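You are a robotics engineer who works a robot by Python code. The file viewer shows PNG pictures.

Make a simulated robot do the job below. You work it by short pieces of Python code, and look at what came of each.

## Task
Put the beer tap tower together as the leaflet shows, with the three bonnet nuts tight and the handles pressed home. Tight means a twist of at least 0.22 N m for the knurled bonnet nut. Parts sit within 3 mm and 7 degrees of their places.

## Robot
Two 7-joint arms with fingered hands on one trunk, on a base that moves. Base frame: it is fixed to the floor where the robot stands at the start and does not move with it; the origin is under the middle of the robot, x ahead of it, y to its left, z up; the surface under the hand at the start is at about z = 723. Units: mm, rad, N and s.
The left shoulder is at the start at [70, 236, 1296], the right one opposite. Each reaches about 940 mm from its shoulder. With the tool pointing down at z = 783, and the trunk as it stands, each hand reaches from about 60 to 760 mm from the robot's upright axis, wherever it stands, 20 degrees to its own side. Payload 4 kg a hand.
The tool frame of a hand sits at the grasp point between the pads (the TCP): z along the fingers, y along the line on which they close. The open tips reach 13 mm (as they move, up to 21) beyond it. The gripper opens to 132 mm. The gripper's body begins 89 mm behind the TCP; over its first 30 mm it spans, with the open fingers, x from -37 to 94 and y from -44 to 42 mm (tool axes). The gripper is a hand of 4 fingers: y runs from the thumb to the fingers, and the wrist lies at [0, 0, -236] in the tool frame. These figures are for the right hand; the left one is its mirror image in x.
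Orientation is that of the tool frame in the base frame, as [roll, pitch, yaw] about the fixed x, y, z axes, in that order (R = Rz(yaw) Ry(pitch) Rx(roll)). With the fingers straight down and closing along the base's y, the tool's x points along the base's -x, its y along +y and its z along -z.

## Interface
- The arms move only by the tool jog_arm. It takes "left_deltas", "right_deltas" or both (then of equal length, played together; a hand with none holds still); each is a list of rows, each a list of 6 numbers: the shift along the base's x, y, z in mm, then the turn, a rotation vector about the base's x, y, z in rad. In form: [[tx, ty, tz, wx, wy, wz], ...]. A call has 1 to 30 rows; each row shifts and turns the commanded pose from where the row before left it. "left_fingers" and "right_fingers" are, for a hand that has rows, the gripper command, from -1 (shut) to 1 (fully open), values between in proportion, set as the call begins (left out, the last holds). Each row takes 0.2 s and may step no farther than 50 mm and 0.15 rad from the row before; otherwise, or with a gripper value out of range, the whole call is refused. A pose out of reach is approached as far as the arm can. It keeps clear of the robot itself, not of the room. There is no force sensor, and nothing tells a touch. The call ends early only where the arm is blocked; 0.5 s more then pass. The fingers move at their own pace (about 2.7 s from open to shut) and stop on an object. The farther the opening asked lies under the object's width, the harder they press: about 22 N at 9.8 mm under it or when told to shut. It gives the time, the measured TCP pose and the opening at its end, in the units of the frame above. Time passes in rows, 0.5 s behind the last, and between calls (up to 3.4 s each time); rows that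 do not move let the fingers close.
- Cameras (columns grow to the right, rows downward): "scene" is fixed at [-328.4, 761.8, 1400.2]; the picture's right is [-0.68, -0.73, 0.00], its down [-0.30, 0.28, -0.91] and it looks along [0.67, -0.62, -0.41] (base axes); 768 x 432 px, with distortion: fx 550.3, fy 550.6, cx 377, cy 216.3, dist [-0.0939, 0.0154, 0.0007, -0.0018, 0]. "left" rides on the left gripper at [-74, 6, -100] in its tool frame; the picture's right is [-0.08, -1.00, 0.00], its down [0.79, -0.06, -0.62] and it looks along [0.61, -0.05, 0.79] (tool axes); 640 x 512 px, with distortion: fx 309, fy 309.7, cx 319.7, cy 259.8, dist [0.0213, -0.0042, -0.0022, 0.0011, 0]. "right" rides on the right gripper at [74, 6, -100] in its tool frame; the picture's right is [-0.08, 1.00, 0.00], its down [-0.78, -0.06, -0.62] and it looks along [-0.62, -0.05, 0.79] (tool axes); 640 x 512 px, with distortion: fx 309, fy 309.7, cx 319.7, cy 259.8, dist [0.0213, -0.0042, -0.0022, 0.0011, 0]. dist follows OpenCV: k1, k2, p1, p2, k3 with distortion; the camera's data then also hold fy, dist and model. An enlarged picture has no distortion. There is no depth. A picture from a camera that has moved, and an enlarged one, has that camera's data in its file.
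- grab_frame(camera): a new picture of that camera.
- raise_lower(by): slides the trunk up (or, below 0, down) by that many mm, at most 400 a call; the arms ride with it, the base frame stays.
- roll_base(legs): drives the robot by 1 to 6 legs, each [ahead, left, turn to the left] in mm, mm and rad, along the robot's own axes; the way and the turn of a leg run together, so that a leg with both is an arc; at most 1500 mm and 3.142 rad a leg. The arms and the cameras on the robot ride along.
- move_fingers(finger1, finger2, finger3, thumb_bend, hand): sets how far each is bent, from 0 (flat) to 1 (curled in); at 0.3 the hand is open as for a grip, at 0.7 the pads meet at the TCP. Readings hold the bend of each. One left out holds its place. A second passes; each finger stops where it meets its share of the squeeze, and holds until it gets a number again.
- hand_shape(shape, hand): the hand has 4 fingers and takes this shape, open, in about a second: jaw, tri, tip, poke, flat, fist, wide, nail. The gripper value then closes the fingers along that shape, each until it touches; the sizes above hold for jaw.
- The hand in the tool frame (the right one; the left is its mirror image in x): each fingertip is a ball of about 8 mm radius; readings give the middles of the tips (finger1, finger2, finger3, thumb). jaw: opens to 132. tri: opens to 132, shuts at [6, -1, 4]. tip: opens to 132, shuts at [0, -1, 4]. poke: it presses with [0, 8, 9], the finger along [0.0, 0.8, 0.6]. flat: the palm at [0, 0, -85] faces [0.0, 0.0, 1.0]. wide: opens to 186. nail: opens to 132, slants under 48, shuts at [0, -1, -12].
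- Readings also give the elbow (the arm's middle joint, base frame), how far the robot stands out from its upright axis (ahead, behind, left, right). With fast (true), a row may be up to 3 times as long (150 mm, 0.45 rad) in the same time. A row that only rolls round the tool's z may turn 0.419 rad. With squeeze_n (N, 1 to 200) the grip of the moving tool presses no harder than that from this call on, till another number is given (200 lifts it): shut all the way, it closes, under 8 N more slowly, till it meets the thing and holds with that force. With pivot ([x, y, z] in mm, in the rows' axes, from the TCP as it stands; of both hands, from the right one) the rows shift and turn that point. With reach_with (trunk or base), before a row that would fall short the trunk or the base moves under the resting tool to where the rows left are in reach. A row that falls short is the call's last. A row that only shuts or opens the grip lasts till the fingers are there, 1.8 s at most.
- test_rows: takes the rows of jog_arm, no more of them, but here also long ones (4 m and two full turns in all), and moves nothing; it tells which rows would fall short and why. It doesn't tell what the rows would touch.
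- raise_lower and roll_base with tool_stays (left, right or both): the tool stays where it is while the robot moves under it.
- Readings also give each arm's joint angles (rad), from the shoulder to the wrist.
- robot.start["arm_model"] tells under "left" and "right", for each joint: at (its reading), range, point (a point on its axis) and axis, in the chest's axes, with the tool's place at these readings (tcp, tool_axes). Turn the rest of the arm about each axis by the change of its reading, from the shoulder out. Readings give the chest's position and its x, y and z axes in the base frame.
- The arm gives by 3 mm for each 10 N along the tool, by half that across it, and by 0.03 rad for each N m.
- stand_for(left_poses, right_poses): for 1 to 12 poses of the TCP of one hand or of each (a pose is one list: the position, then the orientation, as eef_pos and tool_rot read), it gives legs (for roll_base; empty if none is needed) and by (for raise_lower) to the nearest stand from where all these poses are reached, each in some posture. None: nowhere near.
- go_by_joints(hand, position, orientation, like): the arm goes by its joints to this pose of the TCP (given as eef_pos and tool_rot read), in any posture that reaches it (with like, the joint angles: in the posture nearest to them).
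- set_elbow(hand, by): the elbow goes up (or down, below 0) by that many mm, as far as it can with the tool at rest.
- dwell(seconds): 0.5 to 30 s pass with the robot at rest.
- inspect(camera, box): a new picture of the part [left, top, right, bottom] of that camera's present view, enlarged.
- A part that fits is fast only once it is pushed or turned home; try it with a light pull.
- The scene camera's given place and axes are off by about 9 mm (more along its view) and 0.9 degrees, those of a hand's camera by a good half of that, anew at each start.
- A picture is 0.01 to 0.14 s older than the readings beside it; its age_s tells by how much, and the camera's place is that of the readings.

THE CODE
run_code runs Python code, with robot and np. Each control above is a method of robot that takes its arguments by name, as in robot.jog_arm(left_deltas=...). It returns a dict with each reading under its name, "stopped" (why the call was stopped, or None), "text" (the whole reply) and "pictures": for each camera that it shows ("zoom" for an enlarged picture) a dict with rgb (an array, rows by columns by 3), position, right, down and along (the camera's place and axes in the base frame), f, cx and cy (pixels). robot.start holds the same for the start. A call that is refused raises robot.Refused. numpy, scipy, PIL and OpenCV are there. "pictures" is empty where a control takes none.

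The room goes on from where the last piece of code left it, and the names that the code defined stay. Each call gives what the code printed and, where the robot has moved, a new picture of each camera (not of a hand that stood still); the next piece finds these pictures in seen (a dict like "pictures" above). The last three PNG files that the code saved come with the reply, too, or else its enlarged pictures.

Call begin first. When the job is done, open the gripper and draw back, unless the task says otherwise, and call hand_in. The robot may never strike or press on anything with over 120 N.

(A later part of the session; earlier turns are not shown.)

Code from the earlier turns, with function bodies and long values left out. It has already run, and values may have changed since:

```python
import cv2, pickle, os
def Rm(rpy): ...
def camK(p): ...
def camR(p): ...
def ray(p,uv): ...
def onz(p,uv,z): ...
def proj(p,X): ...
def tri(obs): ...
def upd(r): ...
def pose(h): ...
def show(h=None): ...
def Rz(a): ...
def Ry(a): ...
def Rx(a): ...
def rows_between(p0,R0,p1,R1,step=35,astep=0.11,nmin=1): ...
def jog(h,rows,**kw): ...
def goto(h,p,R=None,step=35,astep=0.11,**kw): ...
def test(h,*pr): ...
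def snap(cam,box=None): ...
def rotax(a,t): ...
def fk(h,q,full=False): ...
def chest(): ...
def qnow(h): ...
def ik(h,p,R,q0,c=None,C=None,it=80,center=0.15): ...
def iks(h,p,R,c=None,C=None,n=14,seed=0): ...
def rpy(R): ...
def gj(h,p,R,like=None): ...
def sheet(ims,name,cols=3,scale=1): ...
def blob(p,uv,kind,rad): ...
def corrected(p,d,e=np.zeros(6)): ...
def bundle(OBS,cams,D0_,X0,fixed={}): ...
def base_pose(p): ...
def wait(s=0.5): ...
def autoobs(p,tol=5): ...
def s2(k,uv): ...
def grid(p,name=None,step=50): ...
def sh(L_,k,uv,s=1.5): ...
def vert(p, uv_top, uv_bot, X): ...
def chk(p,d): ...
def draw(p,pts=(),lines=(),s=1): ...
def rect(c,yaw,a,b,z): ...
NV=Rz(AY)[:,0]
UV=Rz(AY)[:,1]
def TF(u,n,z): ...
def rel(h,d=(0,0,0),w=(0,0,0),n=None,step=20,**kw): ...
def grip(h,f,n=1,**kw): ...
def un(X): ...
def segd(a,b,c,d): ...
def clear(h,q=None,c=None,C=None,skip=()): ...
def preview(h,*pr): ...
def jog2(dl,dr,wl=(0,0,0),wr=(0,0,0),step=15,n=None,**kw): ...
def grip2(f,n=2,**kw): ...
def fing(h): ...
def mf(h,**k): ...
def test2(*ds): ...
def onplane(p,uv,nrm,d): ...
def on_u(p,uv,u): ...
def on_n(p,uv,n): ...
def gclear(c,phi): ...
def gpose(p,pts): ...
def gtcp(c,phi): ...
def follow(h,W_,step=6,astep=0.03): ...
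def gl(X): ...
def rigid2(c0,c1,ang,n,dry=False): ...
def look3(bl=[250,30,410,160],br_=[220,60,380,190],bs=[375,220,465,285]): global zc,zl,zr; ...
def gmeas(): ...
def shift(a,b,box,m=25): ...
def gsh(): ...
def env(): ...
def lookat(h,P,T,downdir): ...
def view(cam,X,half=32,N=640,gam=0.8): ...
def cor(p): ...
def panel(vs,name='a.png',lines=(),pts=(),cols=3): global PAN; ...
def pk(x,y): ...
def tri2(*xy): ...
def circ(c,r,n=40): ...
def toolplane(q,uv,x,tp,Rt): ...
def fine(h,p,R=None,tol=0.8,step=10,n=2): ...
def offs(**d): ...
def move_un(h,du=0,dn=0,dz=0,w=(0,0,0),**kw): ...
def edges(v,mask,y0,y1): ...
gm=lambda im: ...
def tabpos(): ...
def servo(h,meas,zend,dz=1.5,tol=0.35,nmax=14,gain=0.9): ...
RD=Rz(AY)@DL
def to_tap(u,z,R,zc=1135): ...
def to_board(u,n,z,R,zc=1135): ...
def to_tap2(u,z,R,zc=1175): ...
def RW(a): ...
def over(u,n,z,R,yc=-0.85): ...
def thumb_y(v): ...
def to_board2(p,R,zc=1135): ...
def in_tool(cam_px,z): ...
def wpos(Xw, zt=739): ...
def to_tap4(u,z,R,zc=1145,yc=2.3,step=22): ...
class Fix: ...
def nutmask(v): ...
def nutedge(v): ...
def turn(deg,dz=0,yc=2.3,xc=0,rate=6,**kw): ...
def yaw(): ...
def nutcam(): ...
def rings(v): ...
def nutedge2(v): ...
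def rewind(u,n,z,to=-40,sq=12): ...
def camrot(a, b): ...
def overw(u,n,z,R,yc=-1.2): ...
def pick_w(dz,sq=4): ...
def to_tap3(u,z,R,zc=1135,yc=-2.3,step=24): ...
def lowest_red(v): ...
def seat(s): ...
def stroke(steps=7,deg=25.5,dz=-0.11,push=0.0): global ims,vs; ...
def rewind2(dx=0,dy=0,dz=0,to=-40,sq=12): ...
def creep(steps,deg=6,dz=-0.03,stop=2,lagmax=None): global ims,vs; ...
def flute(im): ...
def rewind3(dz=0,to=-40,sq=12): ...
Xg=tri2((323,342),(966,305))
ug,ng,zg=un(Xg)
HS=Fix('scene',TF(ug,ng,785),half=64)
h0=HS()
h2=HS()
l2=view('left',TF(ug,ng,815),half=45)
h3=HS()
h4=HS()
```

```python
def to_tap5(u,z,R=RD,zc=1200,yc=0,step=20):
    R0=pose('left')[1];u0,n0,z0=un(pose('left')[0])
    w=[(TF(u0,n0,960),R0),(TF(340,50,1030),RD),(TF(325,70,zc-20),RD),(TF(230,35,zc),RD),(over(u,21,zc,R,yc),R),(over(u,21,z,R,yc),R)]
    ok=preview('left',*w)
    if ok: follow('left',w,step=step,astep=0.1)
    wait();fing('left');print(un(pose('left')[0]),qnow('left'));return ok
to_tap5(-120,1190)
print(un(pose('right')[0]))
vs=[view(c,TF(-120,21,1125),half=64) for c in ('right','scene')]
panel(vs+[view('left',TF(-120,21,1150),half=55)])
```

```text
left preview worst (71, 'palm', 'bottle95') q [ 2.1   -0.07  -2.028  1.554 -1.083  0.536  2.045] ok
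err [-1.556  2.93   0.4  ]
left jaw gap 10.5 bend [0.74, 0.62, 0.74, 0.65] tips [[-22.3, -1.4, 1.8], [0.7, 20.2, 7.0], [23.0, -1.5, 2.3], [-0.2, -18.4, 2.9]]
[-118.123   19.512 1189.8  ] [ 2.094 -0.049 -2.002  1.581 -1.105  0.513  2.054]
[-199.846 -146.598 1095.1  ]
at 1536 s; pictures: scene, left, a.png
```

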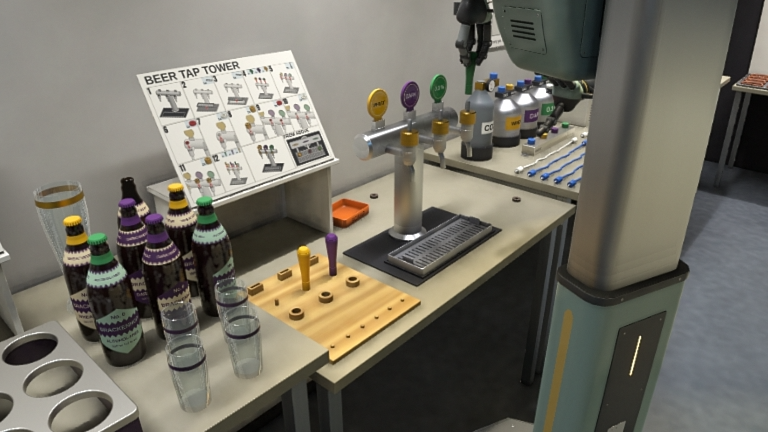

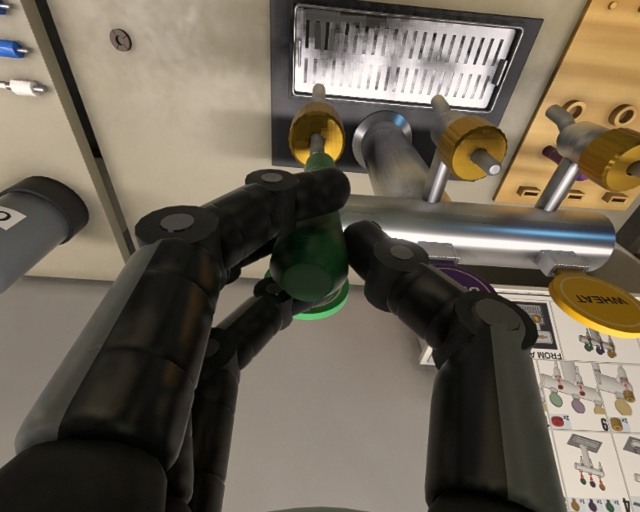

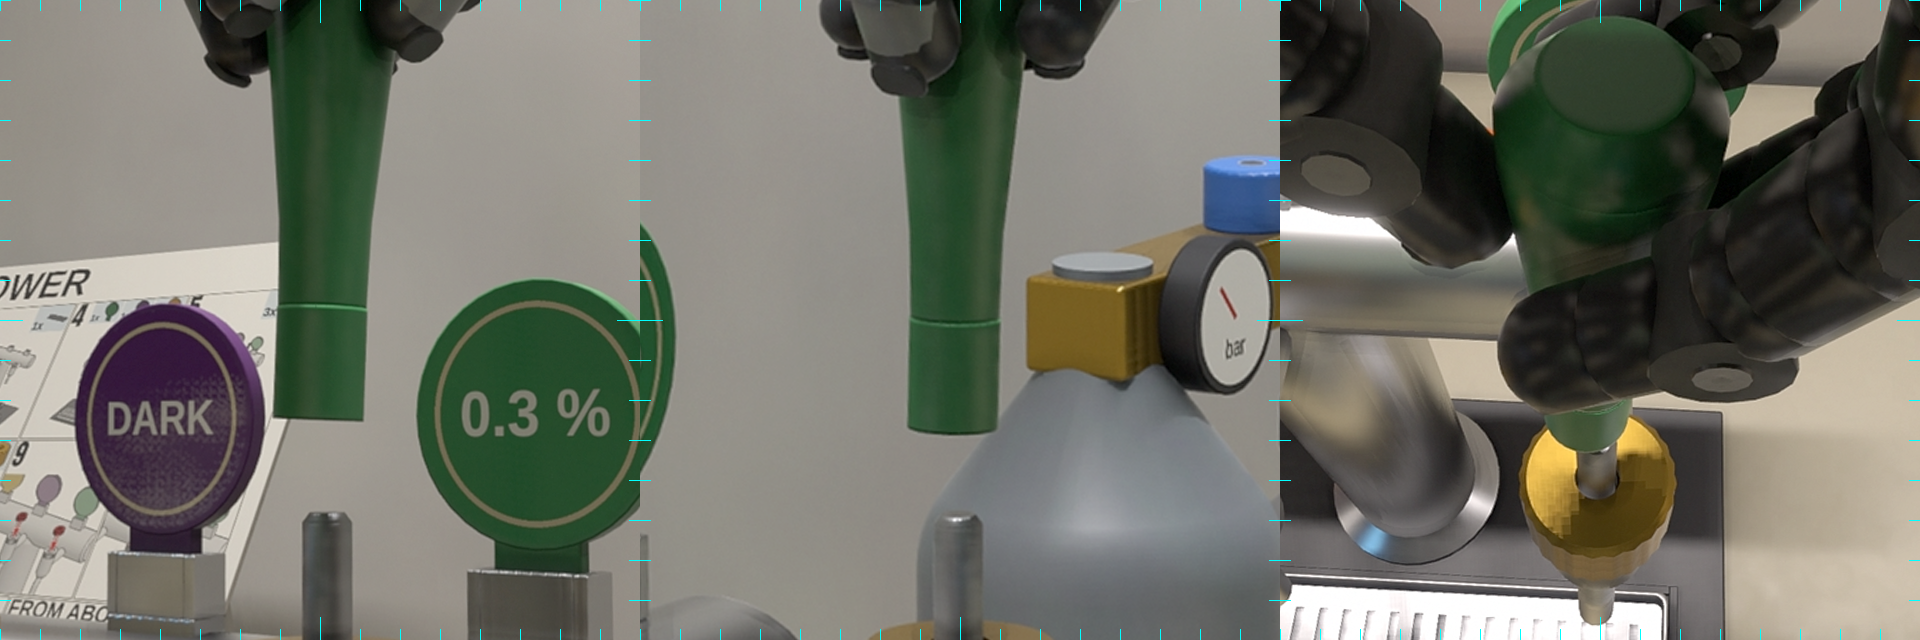

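```python
def edges(v,y0,y1,xc,hw,m=14,st=4):
    # centre line of an upright round part: strongest colour edges near xc-hw(y), xc+hw(y)
    a=cv2.GaussianBlur(np.log(v['rgb'].astype(np.float32)+10),(0,0),1.2);P=[]
    g=np.sqrt((np.gradient(a,axis=1)**2).sum(2))
    for y in range(y0,y1,st):
        h=hw(y) if callable(hw) else hw;row=g[y-2:y+3].mean(0);e=[]
        c=xc(y) if callable(xc) else xc
        for s in (-1,1):
            x0=int(c+s*h-m);seg=row[x0:x0+2*m+1];k=int(seg[1:-1].argmax())+1
            l,c_,r=seg[k-1:k+2];e.append(x0+k+(0.5*(l-r)/(l-2*c_+r) if (l-2*c_+r)<0 else 0))
        P.append((y,np.mean(e),e[1]-e[0]-2*h))
    P=np.array(P);w=np.abs(P[:,2]-np.median(P[:,2]))<4
    for i in range(4):
        c=np.polyfit(P[w,0],P[w,1],1);r=P[:,1]-np.polyval(c,P[:,0]);w=w&(np.abs(r)<max(0.7,2.5*np.std(r[w])))
    return c,int(w.sum()),len(P),round(float(np.median(P[:,2])),1)
def hprof(yf,s,cv=1):
    return lambda y:s*float(np.interp((yf-y)/s/cv,[0,22,23,37,92],[9,9,8.7,9.1,14.5]))
for v,yf,ys in zip(vs,(419,430),(514,516)):
    c,k,n,dw=edges(v,yf-300,yf-8,320,hprof(yf,5));cs,k2,n2,dw2=edges(v,ys+15,ys+95,322,25)
    print(v['cam'],'handle tilt',np.degrees(c[0]),'foot x',np.polyval(c,yf),k,n,dw,'| stem tilt',np.degrees(cs[0]),'x',np.polyval(cs,ys+40),k2,n2,dw2, 'right',v['right']@UV,v['right']@NV)
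```

```text
right handle tilt -2.121792129080564 foot x 317.7332782956757 72 73 -0.3 | stem tilt 0.12878865013908336 x 326.81776822312423 20 20 -0.2 right -0.8282670202748514 0.5603335998537108
scene handle tilt -1.2028259600579887 foot x 312.00427976549656 73 73 -0.3 | stem tilt -1.4963071459021524 x 317.9362817176304 20 20 -0.9 right -0.5316823648221596 -0.8469438369438174
at 1536 s; pictures: none, as the robot has not moved
```

```python
def meas(u,zf,show=True,stem=True):
    # handle axis (tilt, foot offset) against the stem, in the right and scene views
    vs=[view(c,TF(u,21,1110),half=50) for c in ('right','scene')];A=[];T=[];O=[]
    for v in vs:
        s=v['s'];yf=proj(v,[TF(u,21,zf)])[0][1];ys=proj(v,[TF(u,21,1086.5)])[0][1];cv=float(np.hypot(*v['along'][:2]))
        c,k,n,dw=edges(v,int(max(10,yf-58*s)),int(yf-4*s),320+XO.get((v['cam'],u),0),hprof(yf,s,cv),m=22)
        if stem:
            cs,k2,n2,dw2=edges(v,int(ys+5*s),int(ys+20*s),320+XO.get((v['cam'],u),0),5*s,m=16,st=3);xs=np.polyval(cs,ys+12*s);XO[(v['cam'],u)]=xs-320
        else: xs=320+XO[(v['cam'],u)];k2=n2=dw2=0
        print(v['cam'],'tilt %.2f foot %.1f (%d/%d dw %.1f) stem %.1f (%d/%d dw %.1f)'%(np.degrees(c[0]),np.polyval(c,yf),k,n,dw,xs,k2,n2,dw2))
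        A.append([v['right']@UV,v['right']@NV]);T.append(-np.degrees(c[0])*cv);O.append((np.polyval(c,yf)-xs)/s)
    t=np.linalg.solve(A,T);o=np.linalg.solve(A,O);print('lean u,n',t,'foot off u,n',o,'tcp',un(pose('left')[0]))
    if show: panel(vs)
    return t,o
XO={}
def upright(t,L=86,d=(0,0,0)):
    a=np.radians(t[0])*UV+np.radians(t[1])*NV+[0,0,1.];w=np.cross(a,[0,0,1.]);n=3
    dd=d[0]*UV+d[1]*NV+[0,0,d[2]]
    jog('left',[list(np.r_[dd,w]/n)]*n,pivot=[0.,0.,-float(L)]);wait()
t,o=meas(-120,1105)
upright(t,d=(-o[0],-o[1],-14))
t,o=meas(-120,1091)
```

```text
right tilt -2.13 foot 317.1 (79/79 dw -0.2) stem 328.7 (32/32 dw -0.7)
scene tilt -1.18 foot 310.0 (78/79 dw 1.6) stem 316.9 (32/32 dw -0.5)
lean u,n [-2.448  0.173] foot off u,n [ 2.145 -0.079] tcp [-118.123   19.512 1189.8  ]
right tilt -0.02 foot 323.6 (86/87 dw -0.4) stem 328.5 (32/32 dw -0.7)
scene tilt -0.12 foot 304.2 (84/87 dw 1.6) stem 316.9 (25/32 dw -0.0)
lean u,n [-0.079 -0.089] foot off u,n [1.76 1.24] tcp [-115.665   21.147 1177.2  ]
at 1538 s; pictures: scene, left, a.png
```

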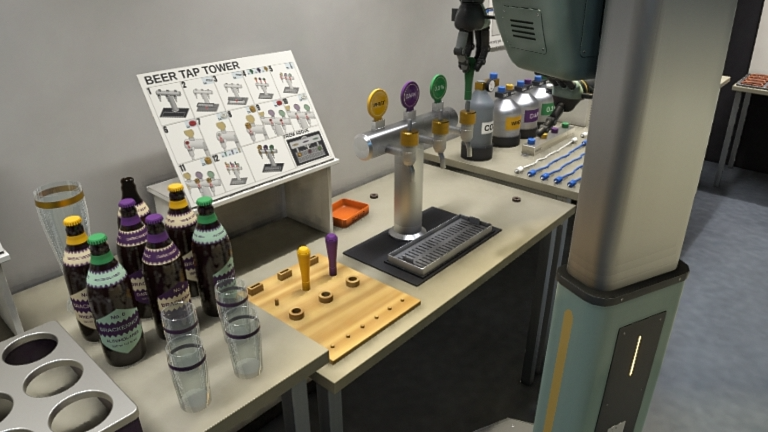

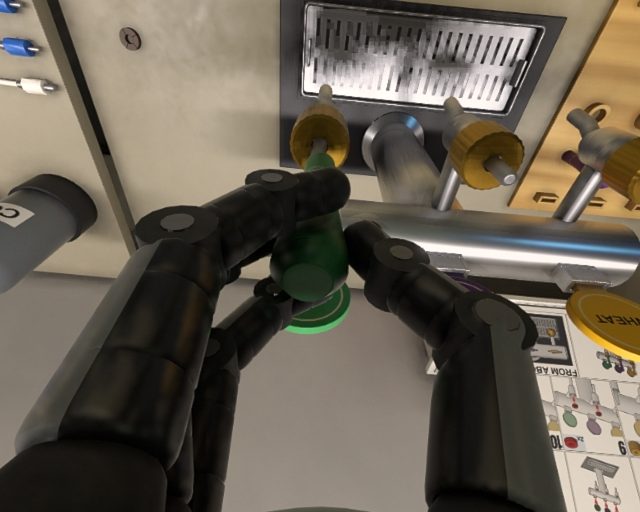

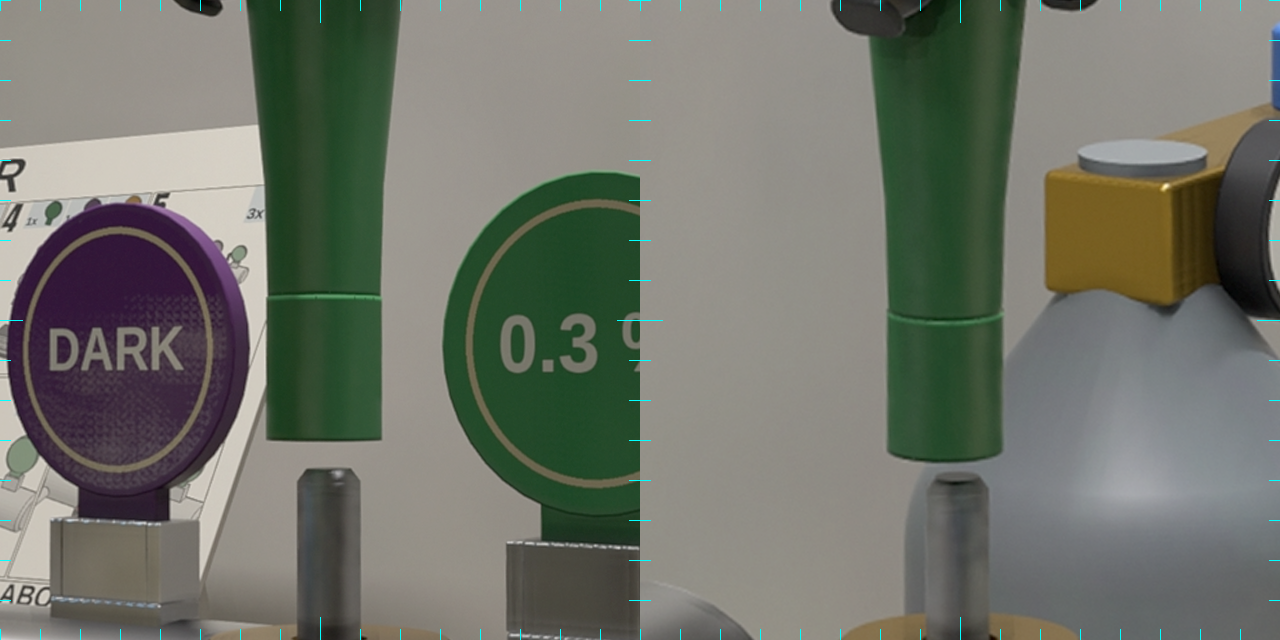

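```python
move_un('left',-o[0],-o[1],-1.5,n=2);wait()
t,o=meas(-120,1089.5,show=False)
if np.linalg.norm(o)>0.5:
    move_un('left',-o[0]*0.9,-o[1]*0.9,0,n=1);wait()
t,o=meas(-120,1089.5)
```

```text
right tilt -0.03 foot 328.4 (84/87 dw 0.4) stem 328.5 (32/32 dw -0.7)
scene tilt -0.13 foot 318.3 (85/87 dw 1.8) stem 316.8 (26/32 dw -0.5)
lean u,n [-0.091 -0.089] foot off u,n [-0.111 -0.2  ] tcp [-117.554   19.866 1175.4  ]
right tilt -0.03 foot 328.4 (84/87 dw 0.4) stem 328.5 (32/32 dw -0.7)
scene tilt -0.13 foot 318.3 (85/87 dw 1.8) stem 316.8 (25/32 dw -0.4)
lean u,n [-0.093 -0.092] foot off u,n [-0.112 -0.202] tcp [-117.554   19.866 1175.4  ]
at 1539 s; pictures: scene, a.png
```

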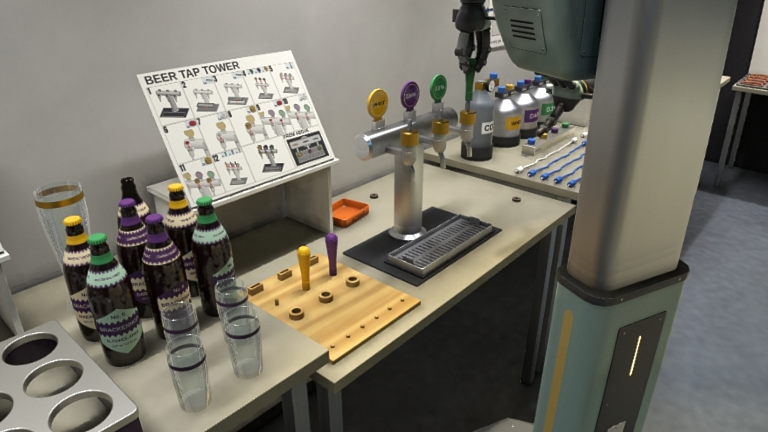

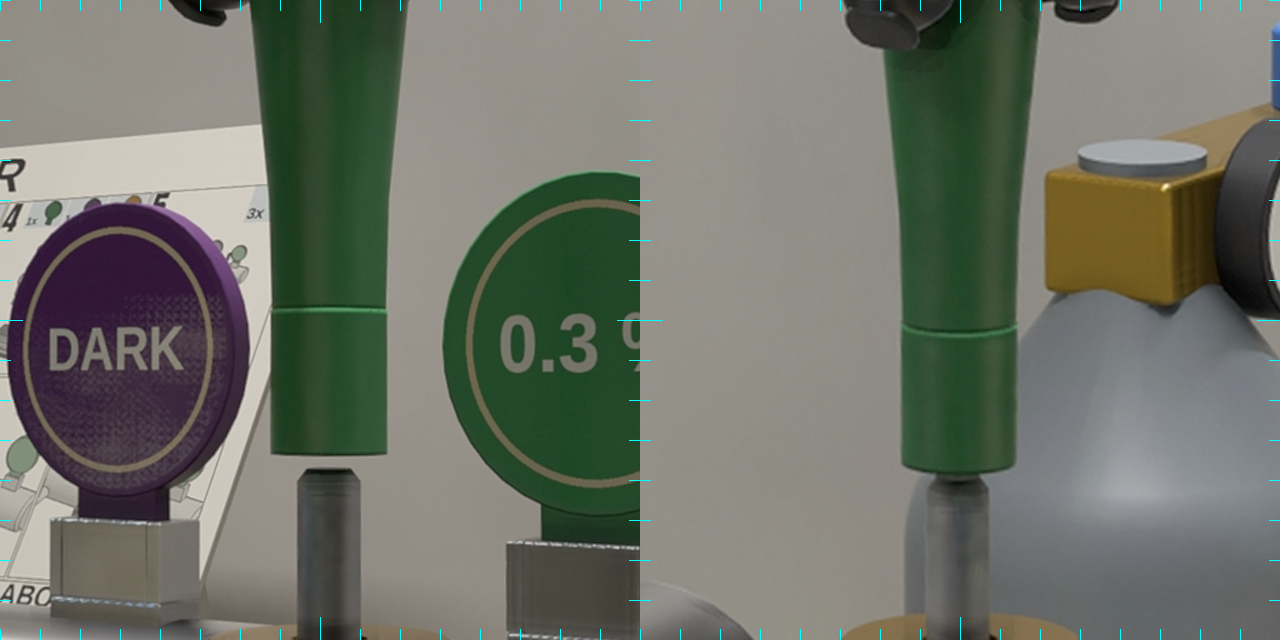

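```python
GR=Fix('right',TF(-120,21,1085),half=35)
def footz(v,zg,w=5):
    # height of the handle's lower rim: strongest colour edge over the stem near the guess zg
    a=cv2.GaussianBlur(np.log(v['rgb'].astype(np.float32)+10),(0,0),1.0);s=v['s'];xc=int(320+1.3*s) if 'xc' not in v else v['xc']
    c=a[:,int(xc-3*s):int(xc+3*s)].mean(1);c=c-c.mean(1,keepdims=True);g=np.linalg.norm(np.gradient(c,axis=0),axis=1)
    y=int(320+(v['X'][2]-zg)*s);y0=max(2,int(y-w*s));seg=g[y0:int(y+w*s)];k=int(seg.argmax());q=seg[max(0,k-3):k+4];yy=y0+(np.arange(max(0,k-3),max(0,k-3)+len(q))*q).sum()/q.sum()
    return round(float(v['X'][2]-(yy-320)/s),2)
def sink(F,zf,n=10,dz=2.0,xc=None):
    global vv
    vv=[F()];out=[];z=zf;cnt=0
    if xc: vv[0]['xc']=xc
    z=footz(vv[0],zf,2.0);out.append(z)
    for i in range(n):
        r=move_un('left',0,0,-dz,n=1);v=F()
        if xc: v['xc']=xc
        vv.append(v);z1=footz(v,z-dz/2,3);out.append((z1,pose('left')[0][2]))
        cnt=cnt+1 if z-z1<dz*0.3 else 0;z=z1
        if cnt>=2 or r.get('stopped'): break
    print(out);fing('left');return z
zf=sink(GR,1089,n=13)
panel([vv[0],vv[-1],view('scene',TF(-120,21,1110),half=64)])
```

```text
[1088.96, (1086.44, np.float64(1172.1)), (1085.13, np.float64(1170.9)), (1083.03, np.float64(1168.9)), (1080.97, np.float64(1166.7)), (1078.91, np.float64(1165.1)), (1076.79, np.float64(1163.1)), (1074.21, np.float64(1160.0)), (1072.54, np.float64(1158.6)), (1070.35, np.float64(1156.2)), (1068.39, np.float64(1154.2)), (1066.2, np.float64(1151.0)), (1064.07, np.float64(1149.7)), (1063.44, np.float64(1148.3))]
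left jaw gap 10.5 bend [0.74, 0.62, 0.74, 0.65] tips [[-22.3, -1.4, 1.8], [0.7, 20.2, 7.0], [23.0, -1.5, 2.3], [-0.2, -18.4, 2.9]]
at 1546 s; pictures: scene, left, a.png
```

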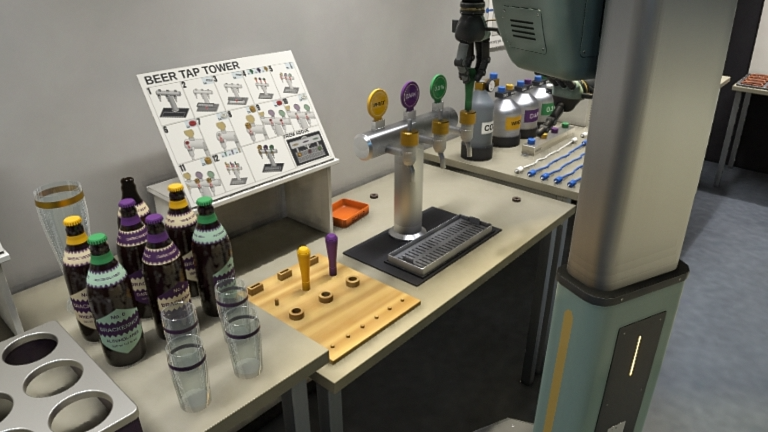

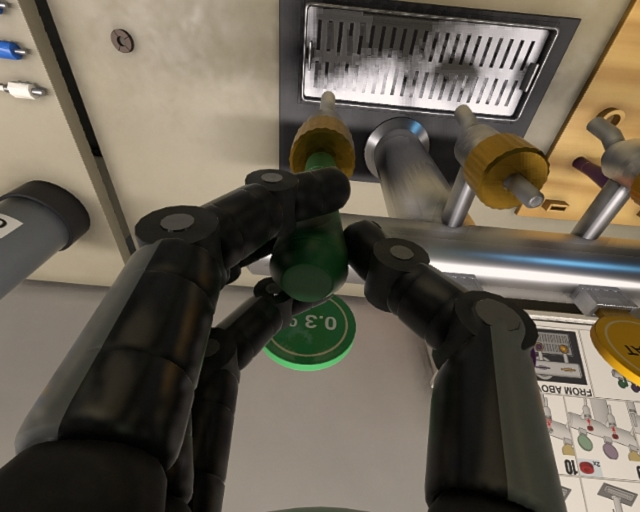

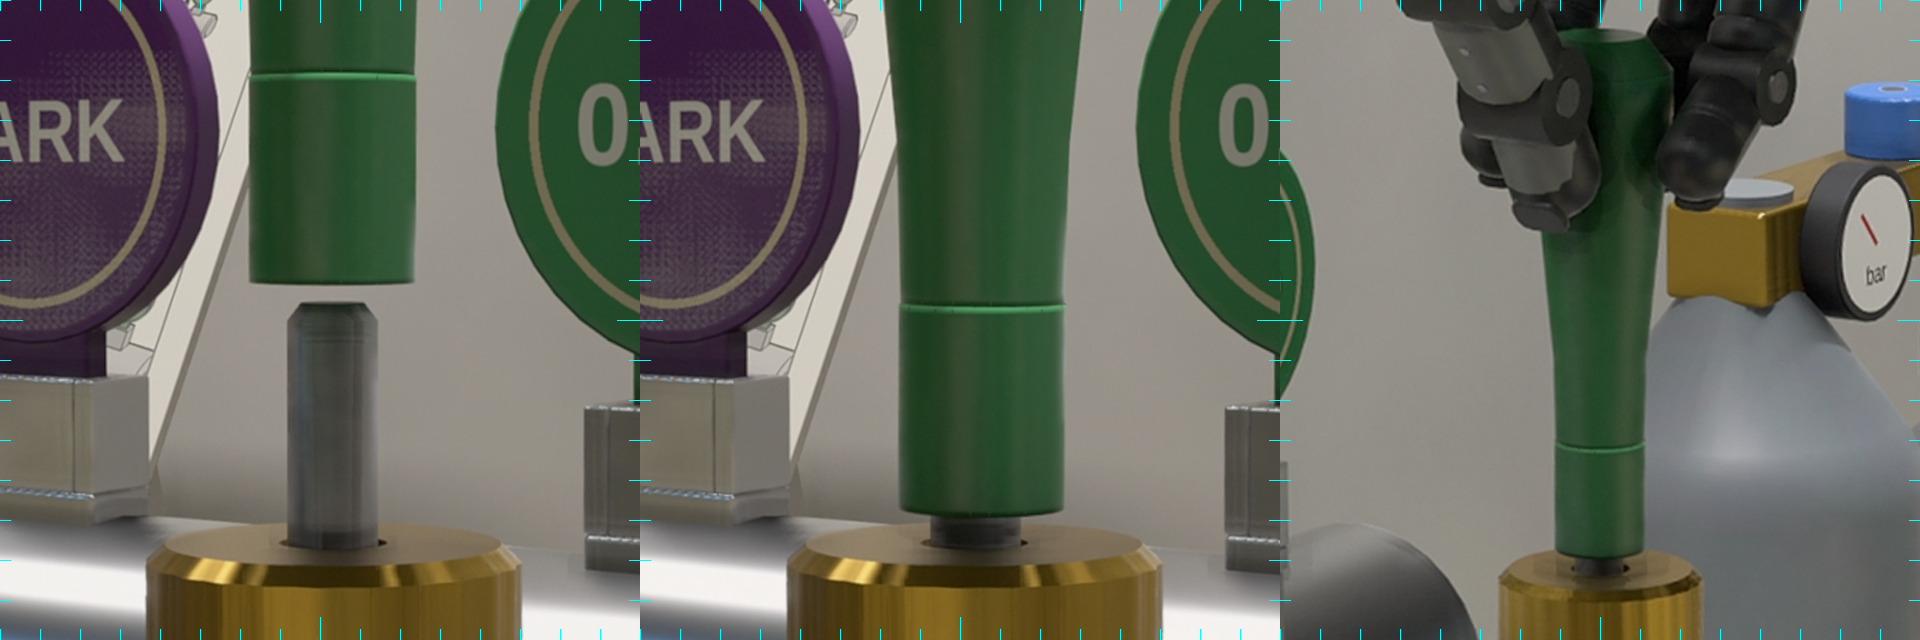

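```python
grip('left',-0.3,4);grip('left',0.15,3)
print(footz(GR(),1063.4,2))
fine('left',TF(-120,21,1145),RD)
fine('left',TF(-120,21,1095),RD,step=10)
fing('left');print(clear('left'))
panel([view('right',TF(-120,21,1140),half=70),view('scene',TF(-120,21,1140),half=70),GR()])
```

```text
left gap 46.3 bend [0.56, 0.56, 0.56, 0.56] tips [[-22.9, 31.5, 5.2], [1.1, 31.6, 4.6], [23.1, 30.7, 4.4], [-0.1, -32.8, 4.4]] pos [514.2, -343.0, 1147.5]
left gap 75.0 bend [0.47, 0.47, 0.47, 0.48] tips [[-22.6, 46.2, 5.3], [0.3, 46.6, 5.4], [23.1, 46.4, 4.9], [0.0, -47.0, 4.0]] pos [514.2, -343.0, 1147.4]
1064.1
left err [ 1.344 -0.17   1.   ] [ 0.08   0.122 -0.116]
left at [-118.742   20.76  1144.9  ]
left err [-0.856 -0.67  -0.3  ] [ 0.091  0.008 -0.173]
left at [-118.798   21.357 1095.6  ]
left jaw gap 75.0 bend [0.47, 0.47, 0.47, 0.48] tips [[-22.6, 46.2, 5.3], [0.3, 46.6, 5.4], [23.1, 46.4, 4.9], [0.0, -47.0, 4.0]]
[(57, 'palm', 'badgeR'), (102, 'palm', 'badgeM')]
at 1554 s; pictures: scene, left, a.png
```

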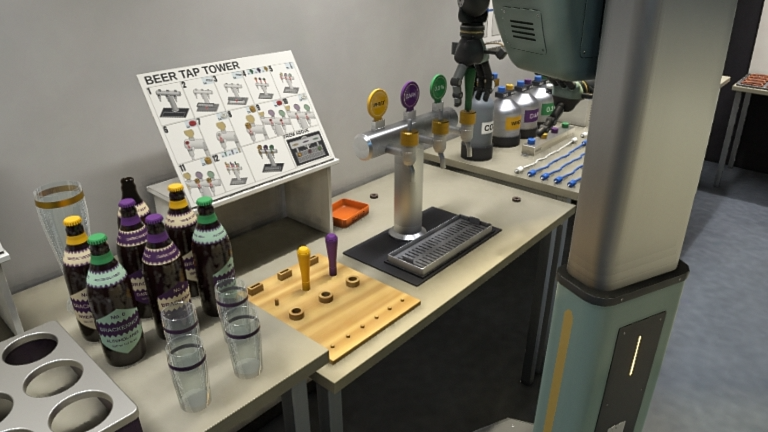

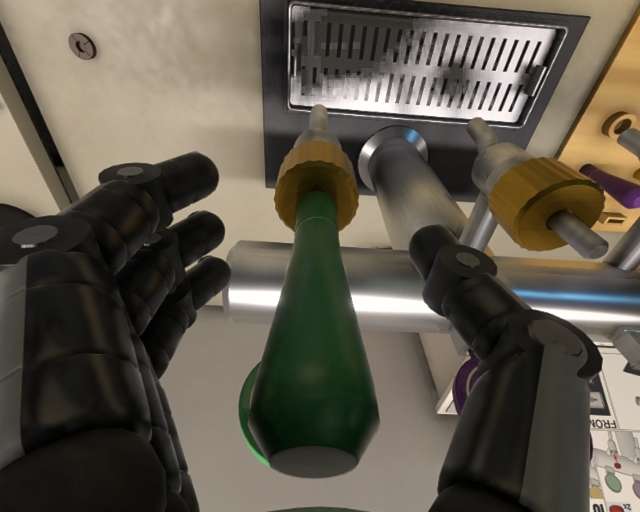

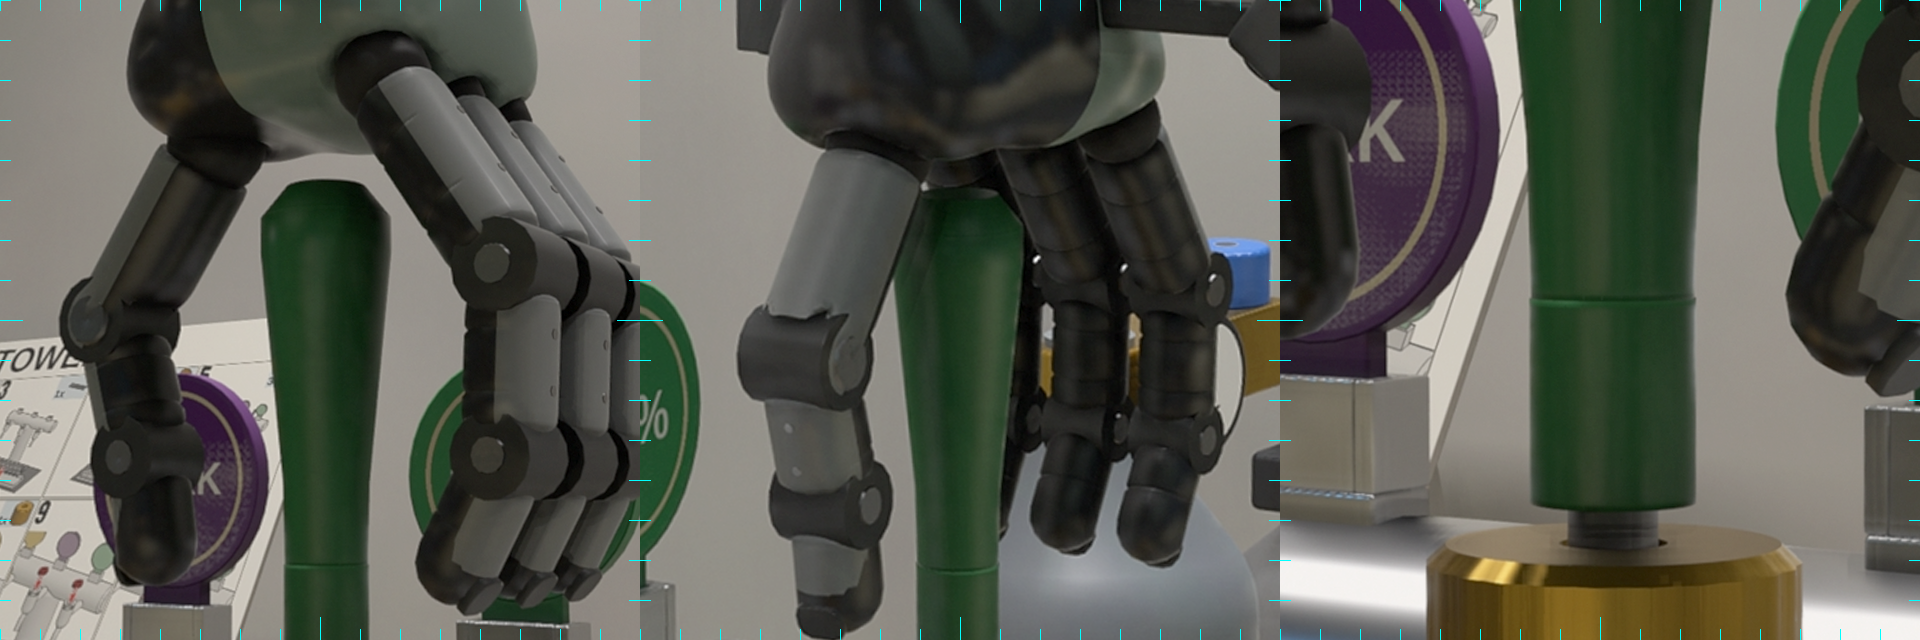

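```python
def pressdown(F,n,dz=2.0,zf=1064,xc=None,ref=None):
    global vv,zc_
    vv=[F()];out=[]
    for i in range(n):
        r=move_un('left',0,0,-dz,n=1);zc_-=dz;v=F();vv.append(v)
        if xc: v['xc']=xc
        sh=shift((ref or vv[0])['rgb'],v['rgb'],(150,560,520,610),m=20)/v['s']
        z=pose('left')[0][2];out.append('cmd %.1f tcp %.1f give %.1f foot %.2f nut dx %.2f dz %.2f'%(zc_,z,z-zc_,footz(v,zf-1,2.6),sh[0],-sh[1]))
        if r.get('stopped'): print(r['stopped']);break
    print('\n'.join(out))
zc_=pose('left')[0][2];G0=GR()
pressdown(GR,10,ref=G0)
panel([view('right',TF(-120,21,1140),half=70),vv[0],vv[-1]])
```

```text
cmd 1093.6 tcp 1092.4 give -1.2 foot 1064.09 nut dx -0.03 dz 0.01
cmd 1091.6 tcp 1091.5 give -0.1 foot 1064.07 nut dx 0.01 dz -0.02
cmd 1089.6 tcp 1089.2 give -0.4 foot 1064.08 nut dx -0.03 dz -0.00
cmd 1087.6 tcp 1087.6 give 0.0 foot 1064.09 nut dx -0.04 dz 0.01
cmd 1085.6 tcp 1084.6 give -1.0 foot 1064.07 nut dx -0.01 dz -0.02
cmd 1083.6 tcp 1083.5 give -0.1 foot 1064.09 nut dx -0.04 dz -0.01
cmd 1081.6 tcp 1081.0 give -0.6 foot 1064.09 nut dx -0.03 dz -0.00
cmd 1079.6 tcp 1079.8 give 0.2 foot 1064.01 nut dx -0.03 dz -0.05
cmd 1077.6 tcp 1078.6 give 1.0 foot 1063.97 nut dx 0.14 dz -0.08
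cmd 1075.6 tcp 1078.1 give 2.5 foot 1063.96 nut dx 0.25 dz -0.09
at 1560 s; pictures: scene, left, a.png
```

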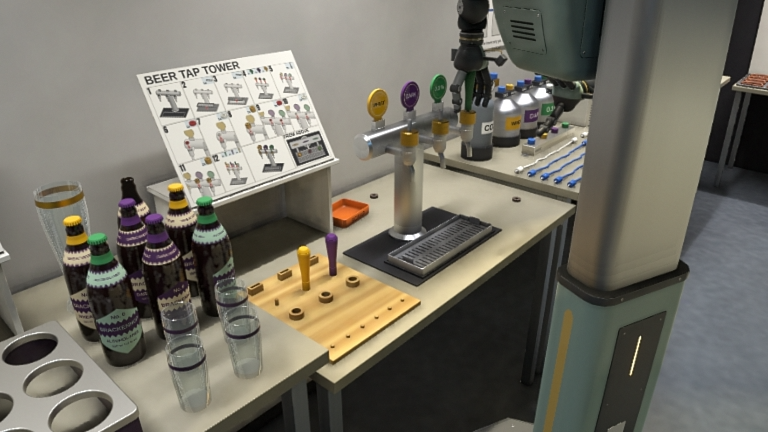

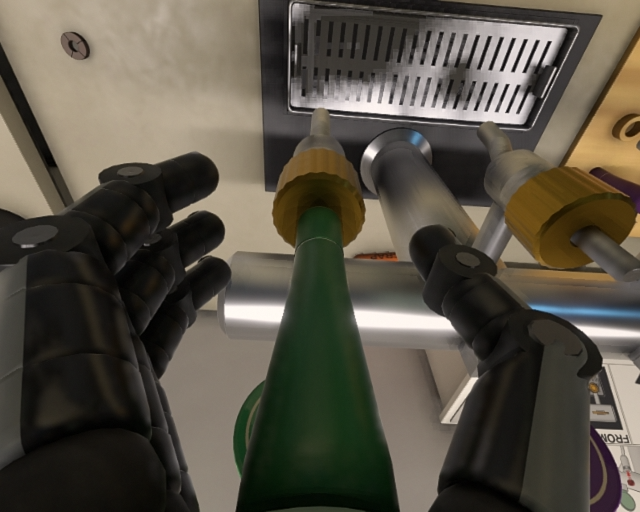

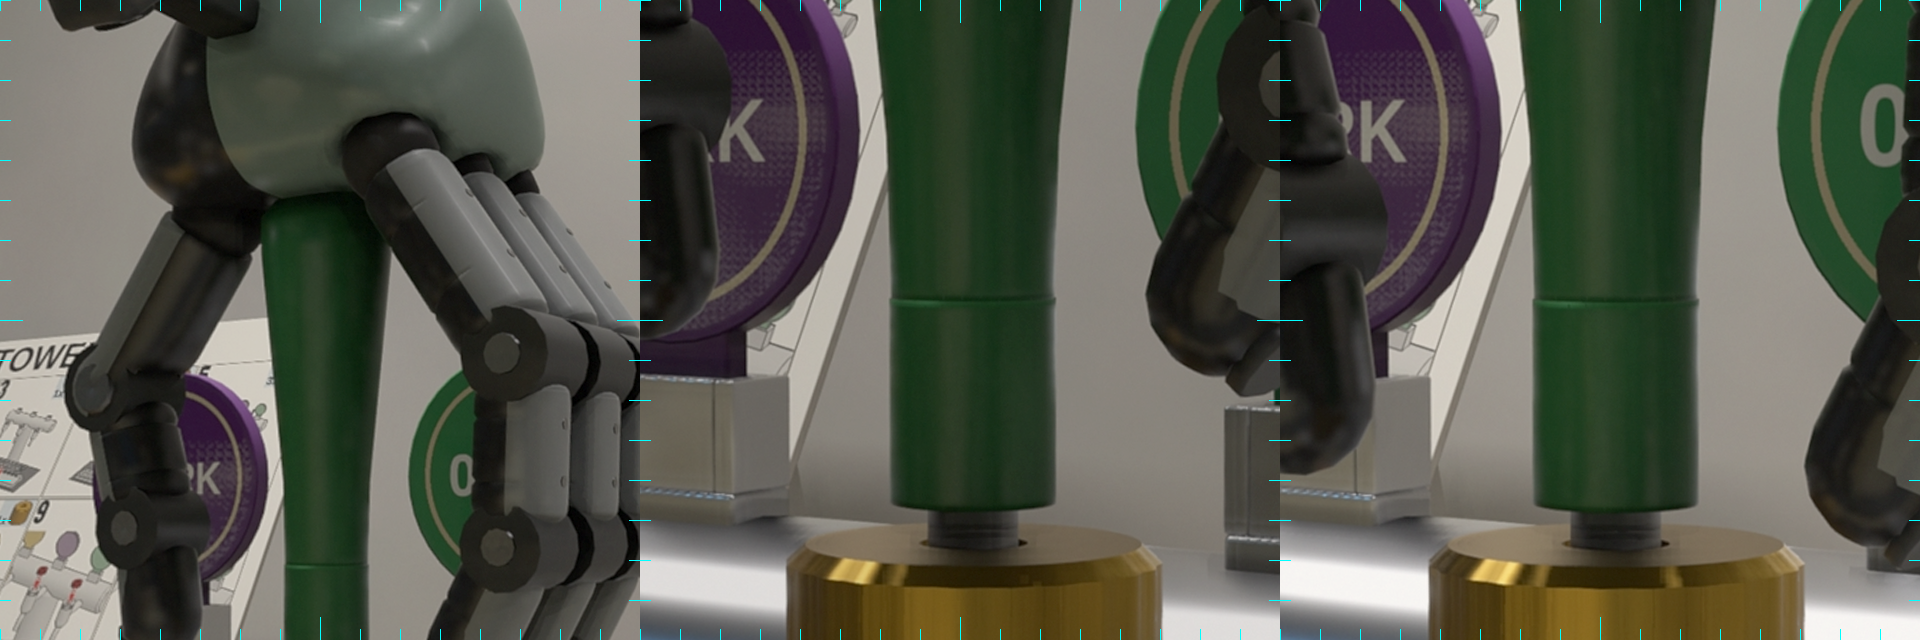

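```python
pressdown(GR,4,ref=G0)
panel([view('right',TF(-120,21,1140),half=70),G0,vv[-1]])
```

```text
cmd 1073.6 tcp 1078.8 give 5.2 foot 1063.77 nut dx 0.60 dz -0.19
cmd 1071.6 tcp 1078.5 give 6.9 foot 1063.85 nut dx 0.49 dz -0.10
cmd 1069.6 tcp 1078.3 give 8.7 foot 1063.65 nut dx 0.66 dz -0.26
cmd 1067.6 tcp 1076.7 give 9.1 foot 1063.62 nut dx 0.84 dz -0.29
at 1562 s; pictures: scene, a.png
```

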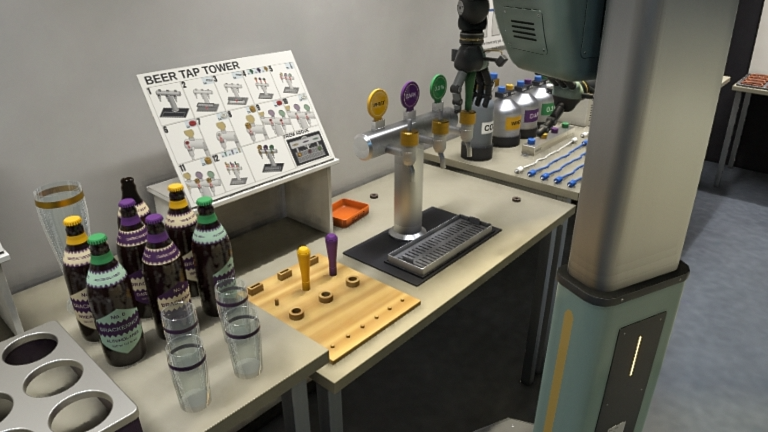

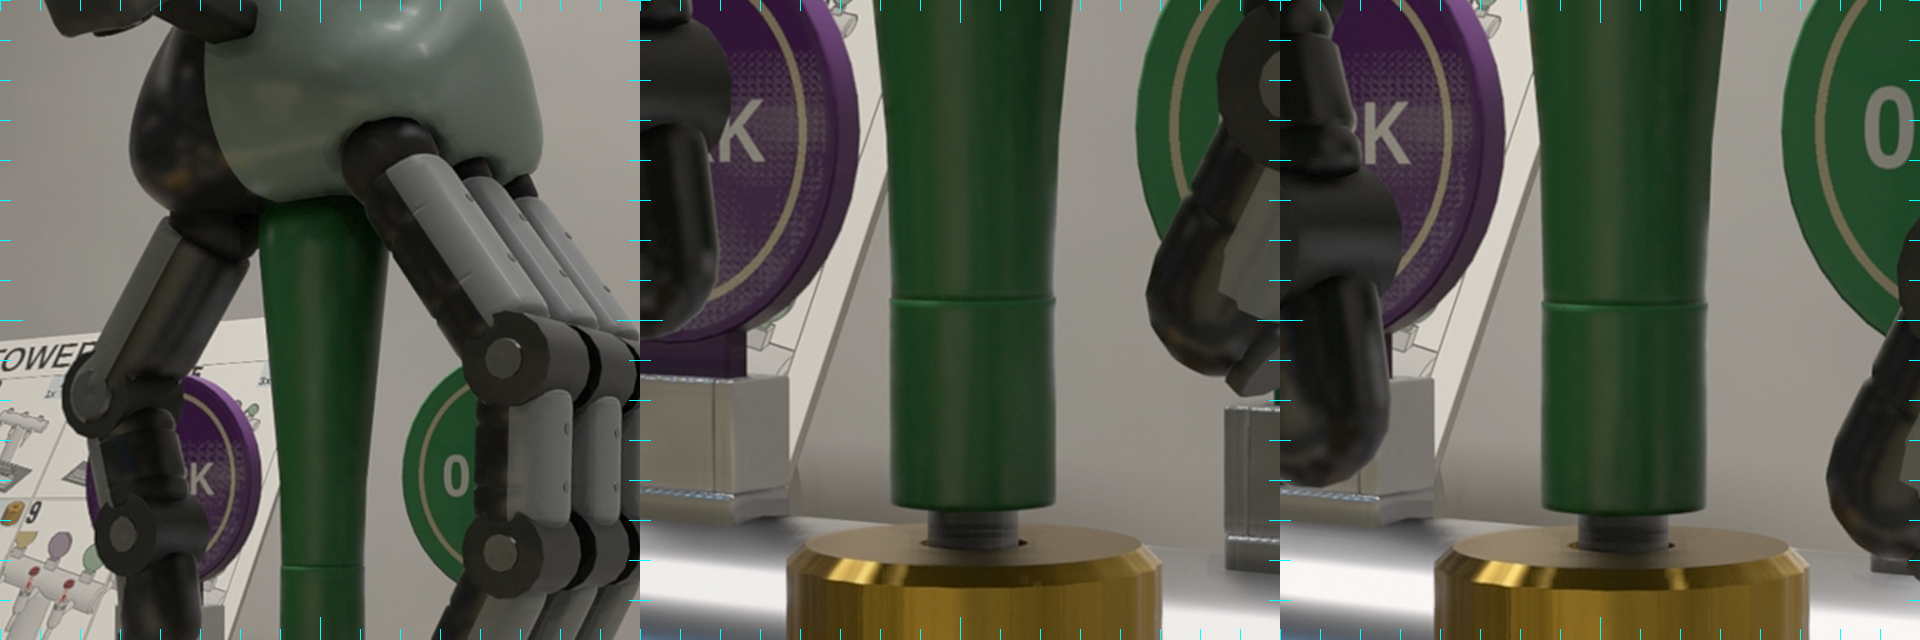

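```python
move_un('left',0,0,22,n=6);wait();g1=GR()
print('released',footz(g1,1064,2),shift(G0['rgb'],g1['rgb'],(150,560,520,610),m=20)/g1['s'])
def pull(F,u,xc=None,n=3):
    fine('left',TF(u+1.2,20.5,1148),RD,step=12)
    grip('left',-0.42,3,squeeze_n=6);grip('left',-1,6,squeeze_n=8);wait()
    out=[];z0=pose('left')[0][2];global vv;vv=[F()]
    if xc: vv[0]['xc']=xc
    out.append((0,z0,footz(vv[0],1064,2.5)))
    for i in range(n):
        move_un('left',0,0,1.5,n=1);v=F();vv.append(v)
        if xc: v['xc']=xc
        out.append((1.5*(i+1),pose('left')[0][2],footz(v,out[-1][2]+0.7,2.2)))
    print([tuple(round(float(x),2) for x in o) for o in out]);fing('left')
    move_un('left',0,0,-1.5*n,n=2)
    grip('left',-0.3,4);grip('left',0.0,2);v=F();vv.append(v)
    if xc: v['xc']=xc
    print('after',footz(v,1064,2.5))
pull(GR,-120)
panel([vv[0],vv[-2],vv[-1]])
```

```text
released 1063.9 [0.036 0.164]
left err [0.953 1.182 0.7  ] [-0.096  0.048  0.342]
left at [-119.445   19.69  1148.1  ]
left gap 39.0 bend [0.58, 0.58, 0.58, 0.58] tips [[-23.3, 26.6, 4.8], [-0.5, 28.1, 5.1], [23.3, 28.3, 4.8], [0.5, -29.0, 3.3]] pos [513.6, -343.8, 1148.1]
left gap 14.6 bend [0.72, 0.62, 0.72, 0.63] tips [[-23.5, 4.3, 3.6], [-0.2, 22.1, 5.7], [22.8, 3.5, 4.2], [0.1, -18.2, 2.5]] pos [513.6, -343.9, 1148.0]
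[(0.0, 1147.9, 1064.12), (1.5, 1148.5, 1064.29), (3.0, 1149.3, 1064.35), (4.5, 1150.1, 1064.35)]
left jaw gap 11.8 bend [0.72, 0.62, 0.72, 0.64] tips [[-23.0, 2.9, 4.0], [-0.6, 21.4, 5.8], [22.7, 3.2, 3.9], [-0.8, -19.0, 4.6]]
left gap 46.0 bend [0.56, 0.56, 0.56, 0.56] tips [[-23.1, 31.2, 5.3], [0.0, 30.4, 5.0], [22.1, 30.8, 6.2], [0.3, -34.2, 3.4]] pos [514.3, -343.5, 1148.0]
left gap 65.6 bend [0.5, 0.5, 0.5, 0.51] tips [[-23.0, 39.8, 4.9], [-1.0, 39.6, 5.4], [23.9, 39.4, 6.0], [0.3, -42.0, 3.7]] pos [514.2, -343.5, 1147.9]
after 1064.1
at 1577 s; pictures: scene, left, a.png
```

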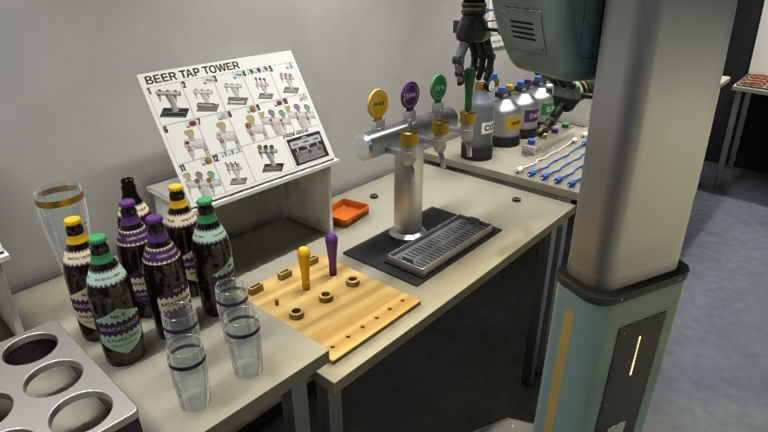

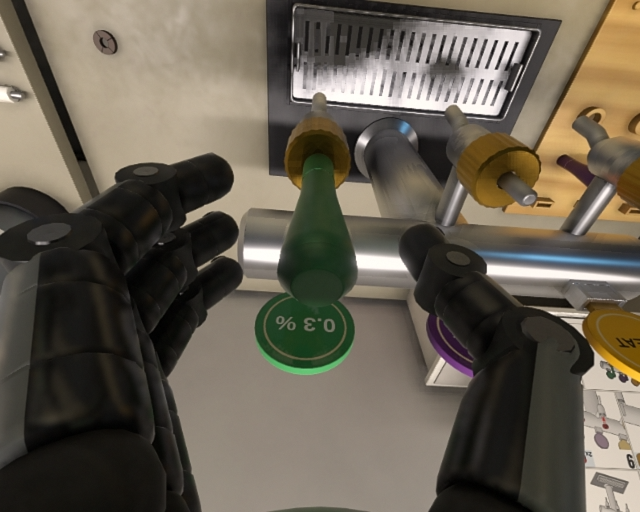

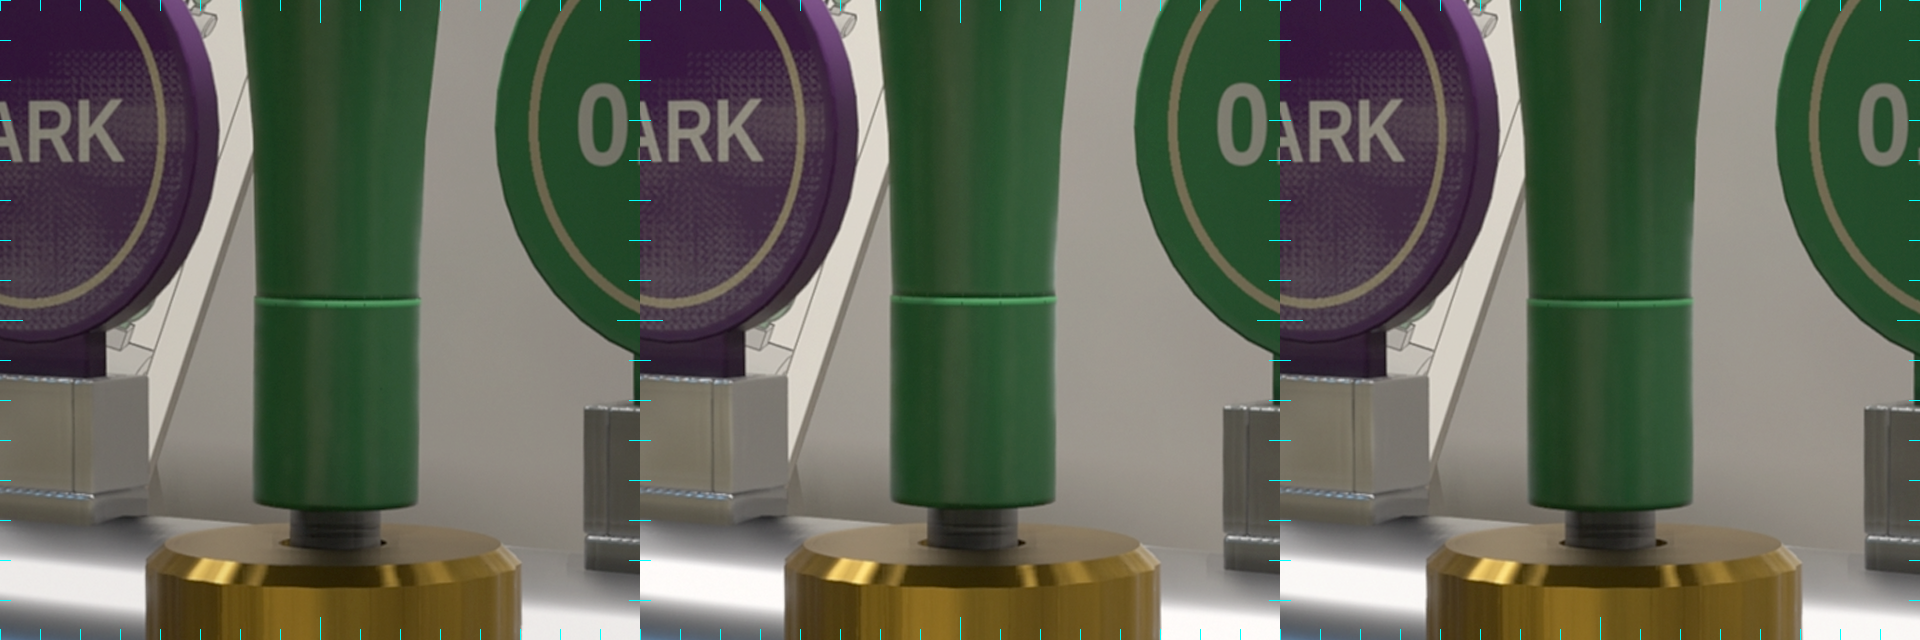

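```python
move_un('left',0,0,57,n=3);grip('left',-0.15,2)
ok=to_board2(over(294,105,880,RD,yc=0),RD,zc=1205)
print(ok,qnow('left'),clear('left'))
panel([view('scene',TF(295,105,840),half=64),view('left',TF(295,105,830),half=50)])
```

```text
left gap 55.1 bend [0.53, 0.53, 0.53, 0.54] tips [[-23.9, 36.5, 5.0], [0.7, 35.6, 4.7], [22.3, 35.7, 5.6], [-0.6, -36.5, 3.9]] pos [512.5, -345.5, 1203.3]
left preview worst (65, 'palm', 'bar') q [ 1.288  1.038 -2.008  1.814 -0.93  -0.291  1.122] ok
err [ 2.164  0.618 -0.2  ]
[294.405 107.312 879.8  ]
True [ 1.391  1.018 -2.152  1.831 -0.862 -0.265  1.15 ] [(68, 'palm', 'bar'), (97, 'wrist', 'badgeL')]
at 1588 s; pictures: scene, left, a.png
```

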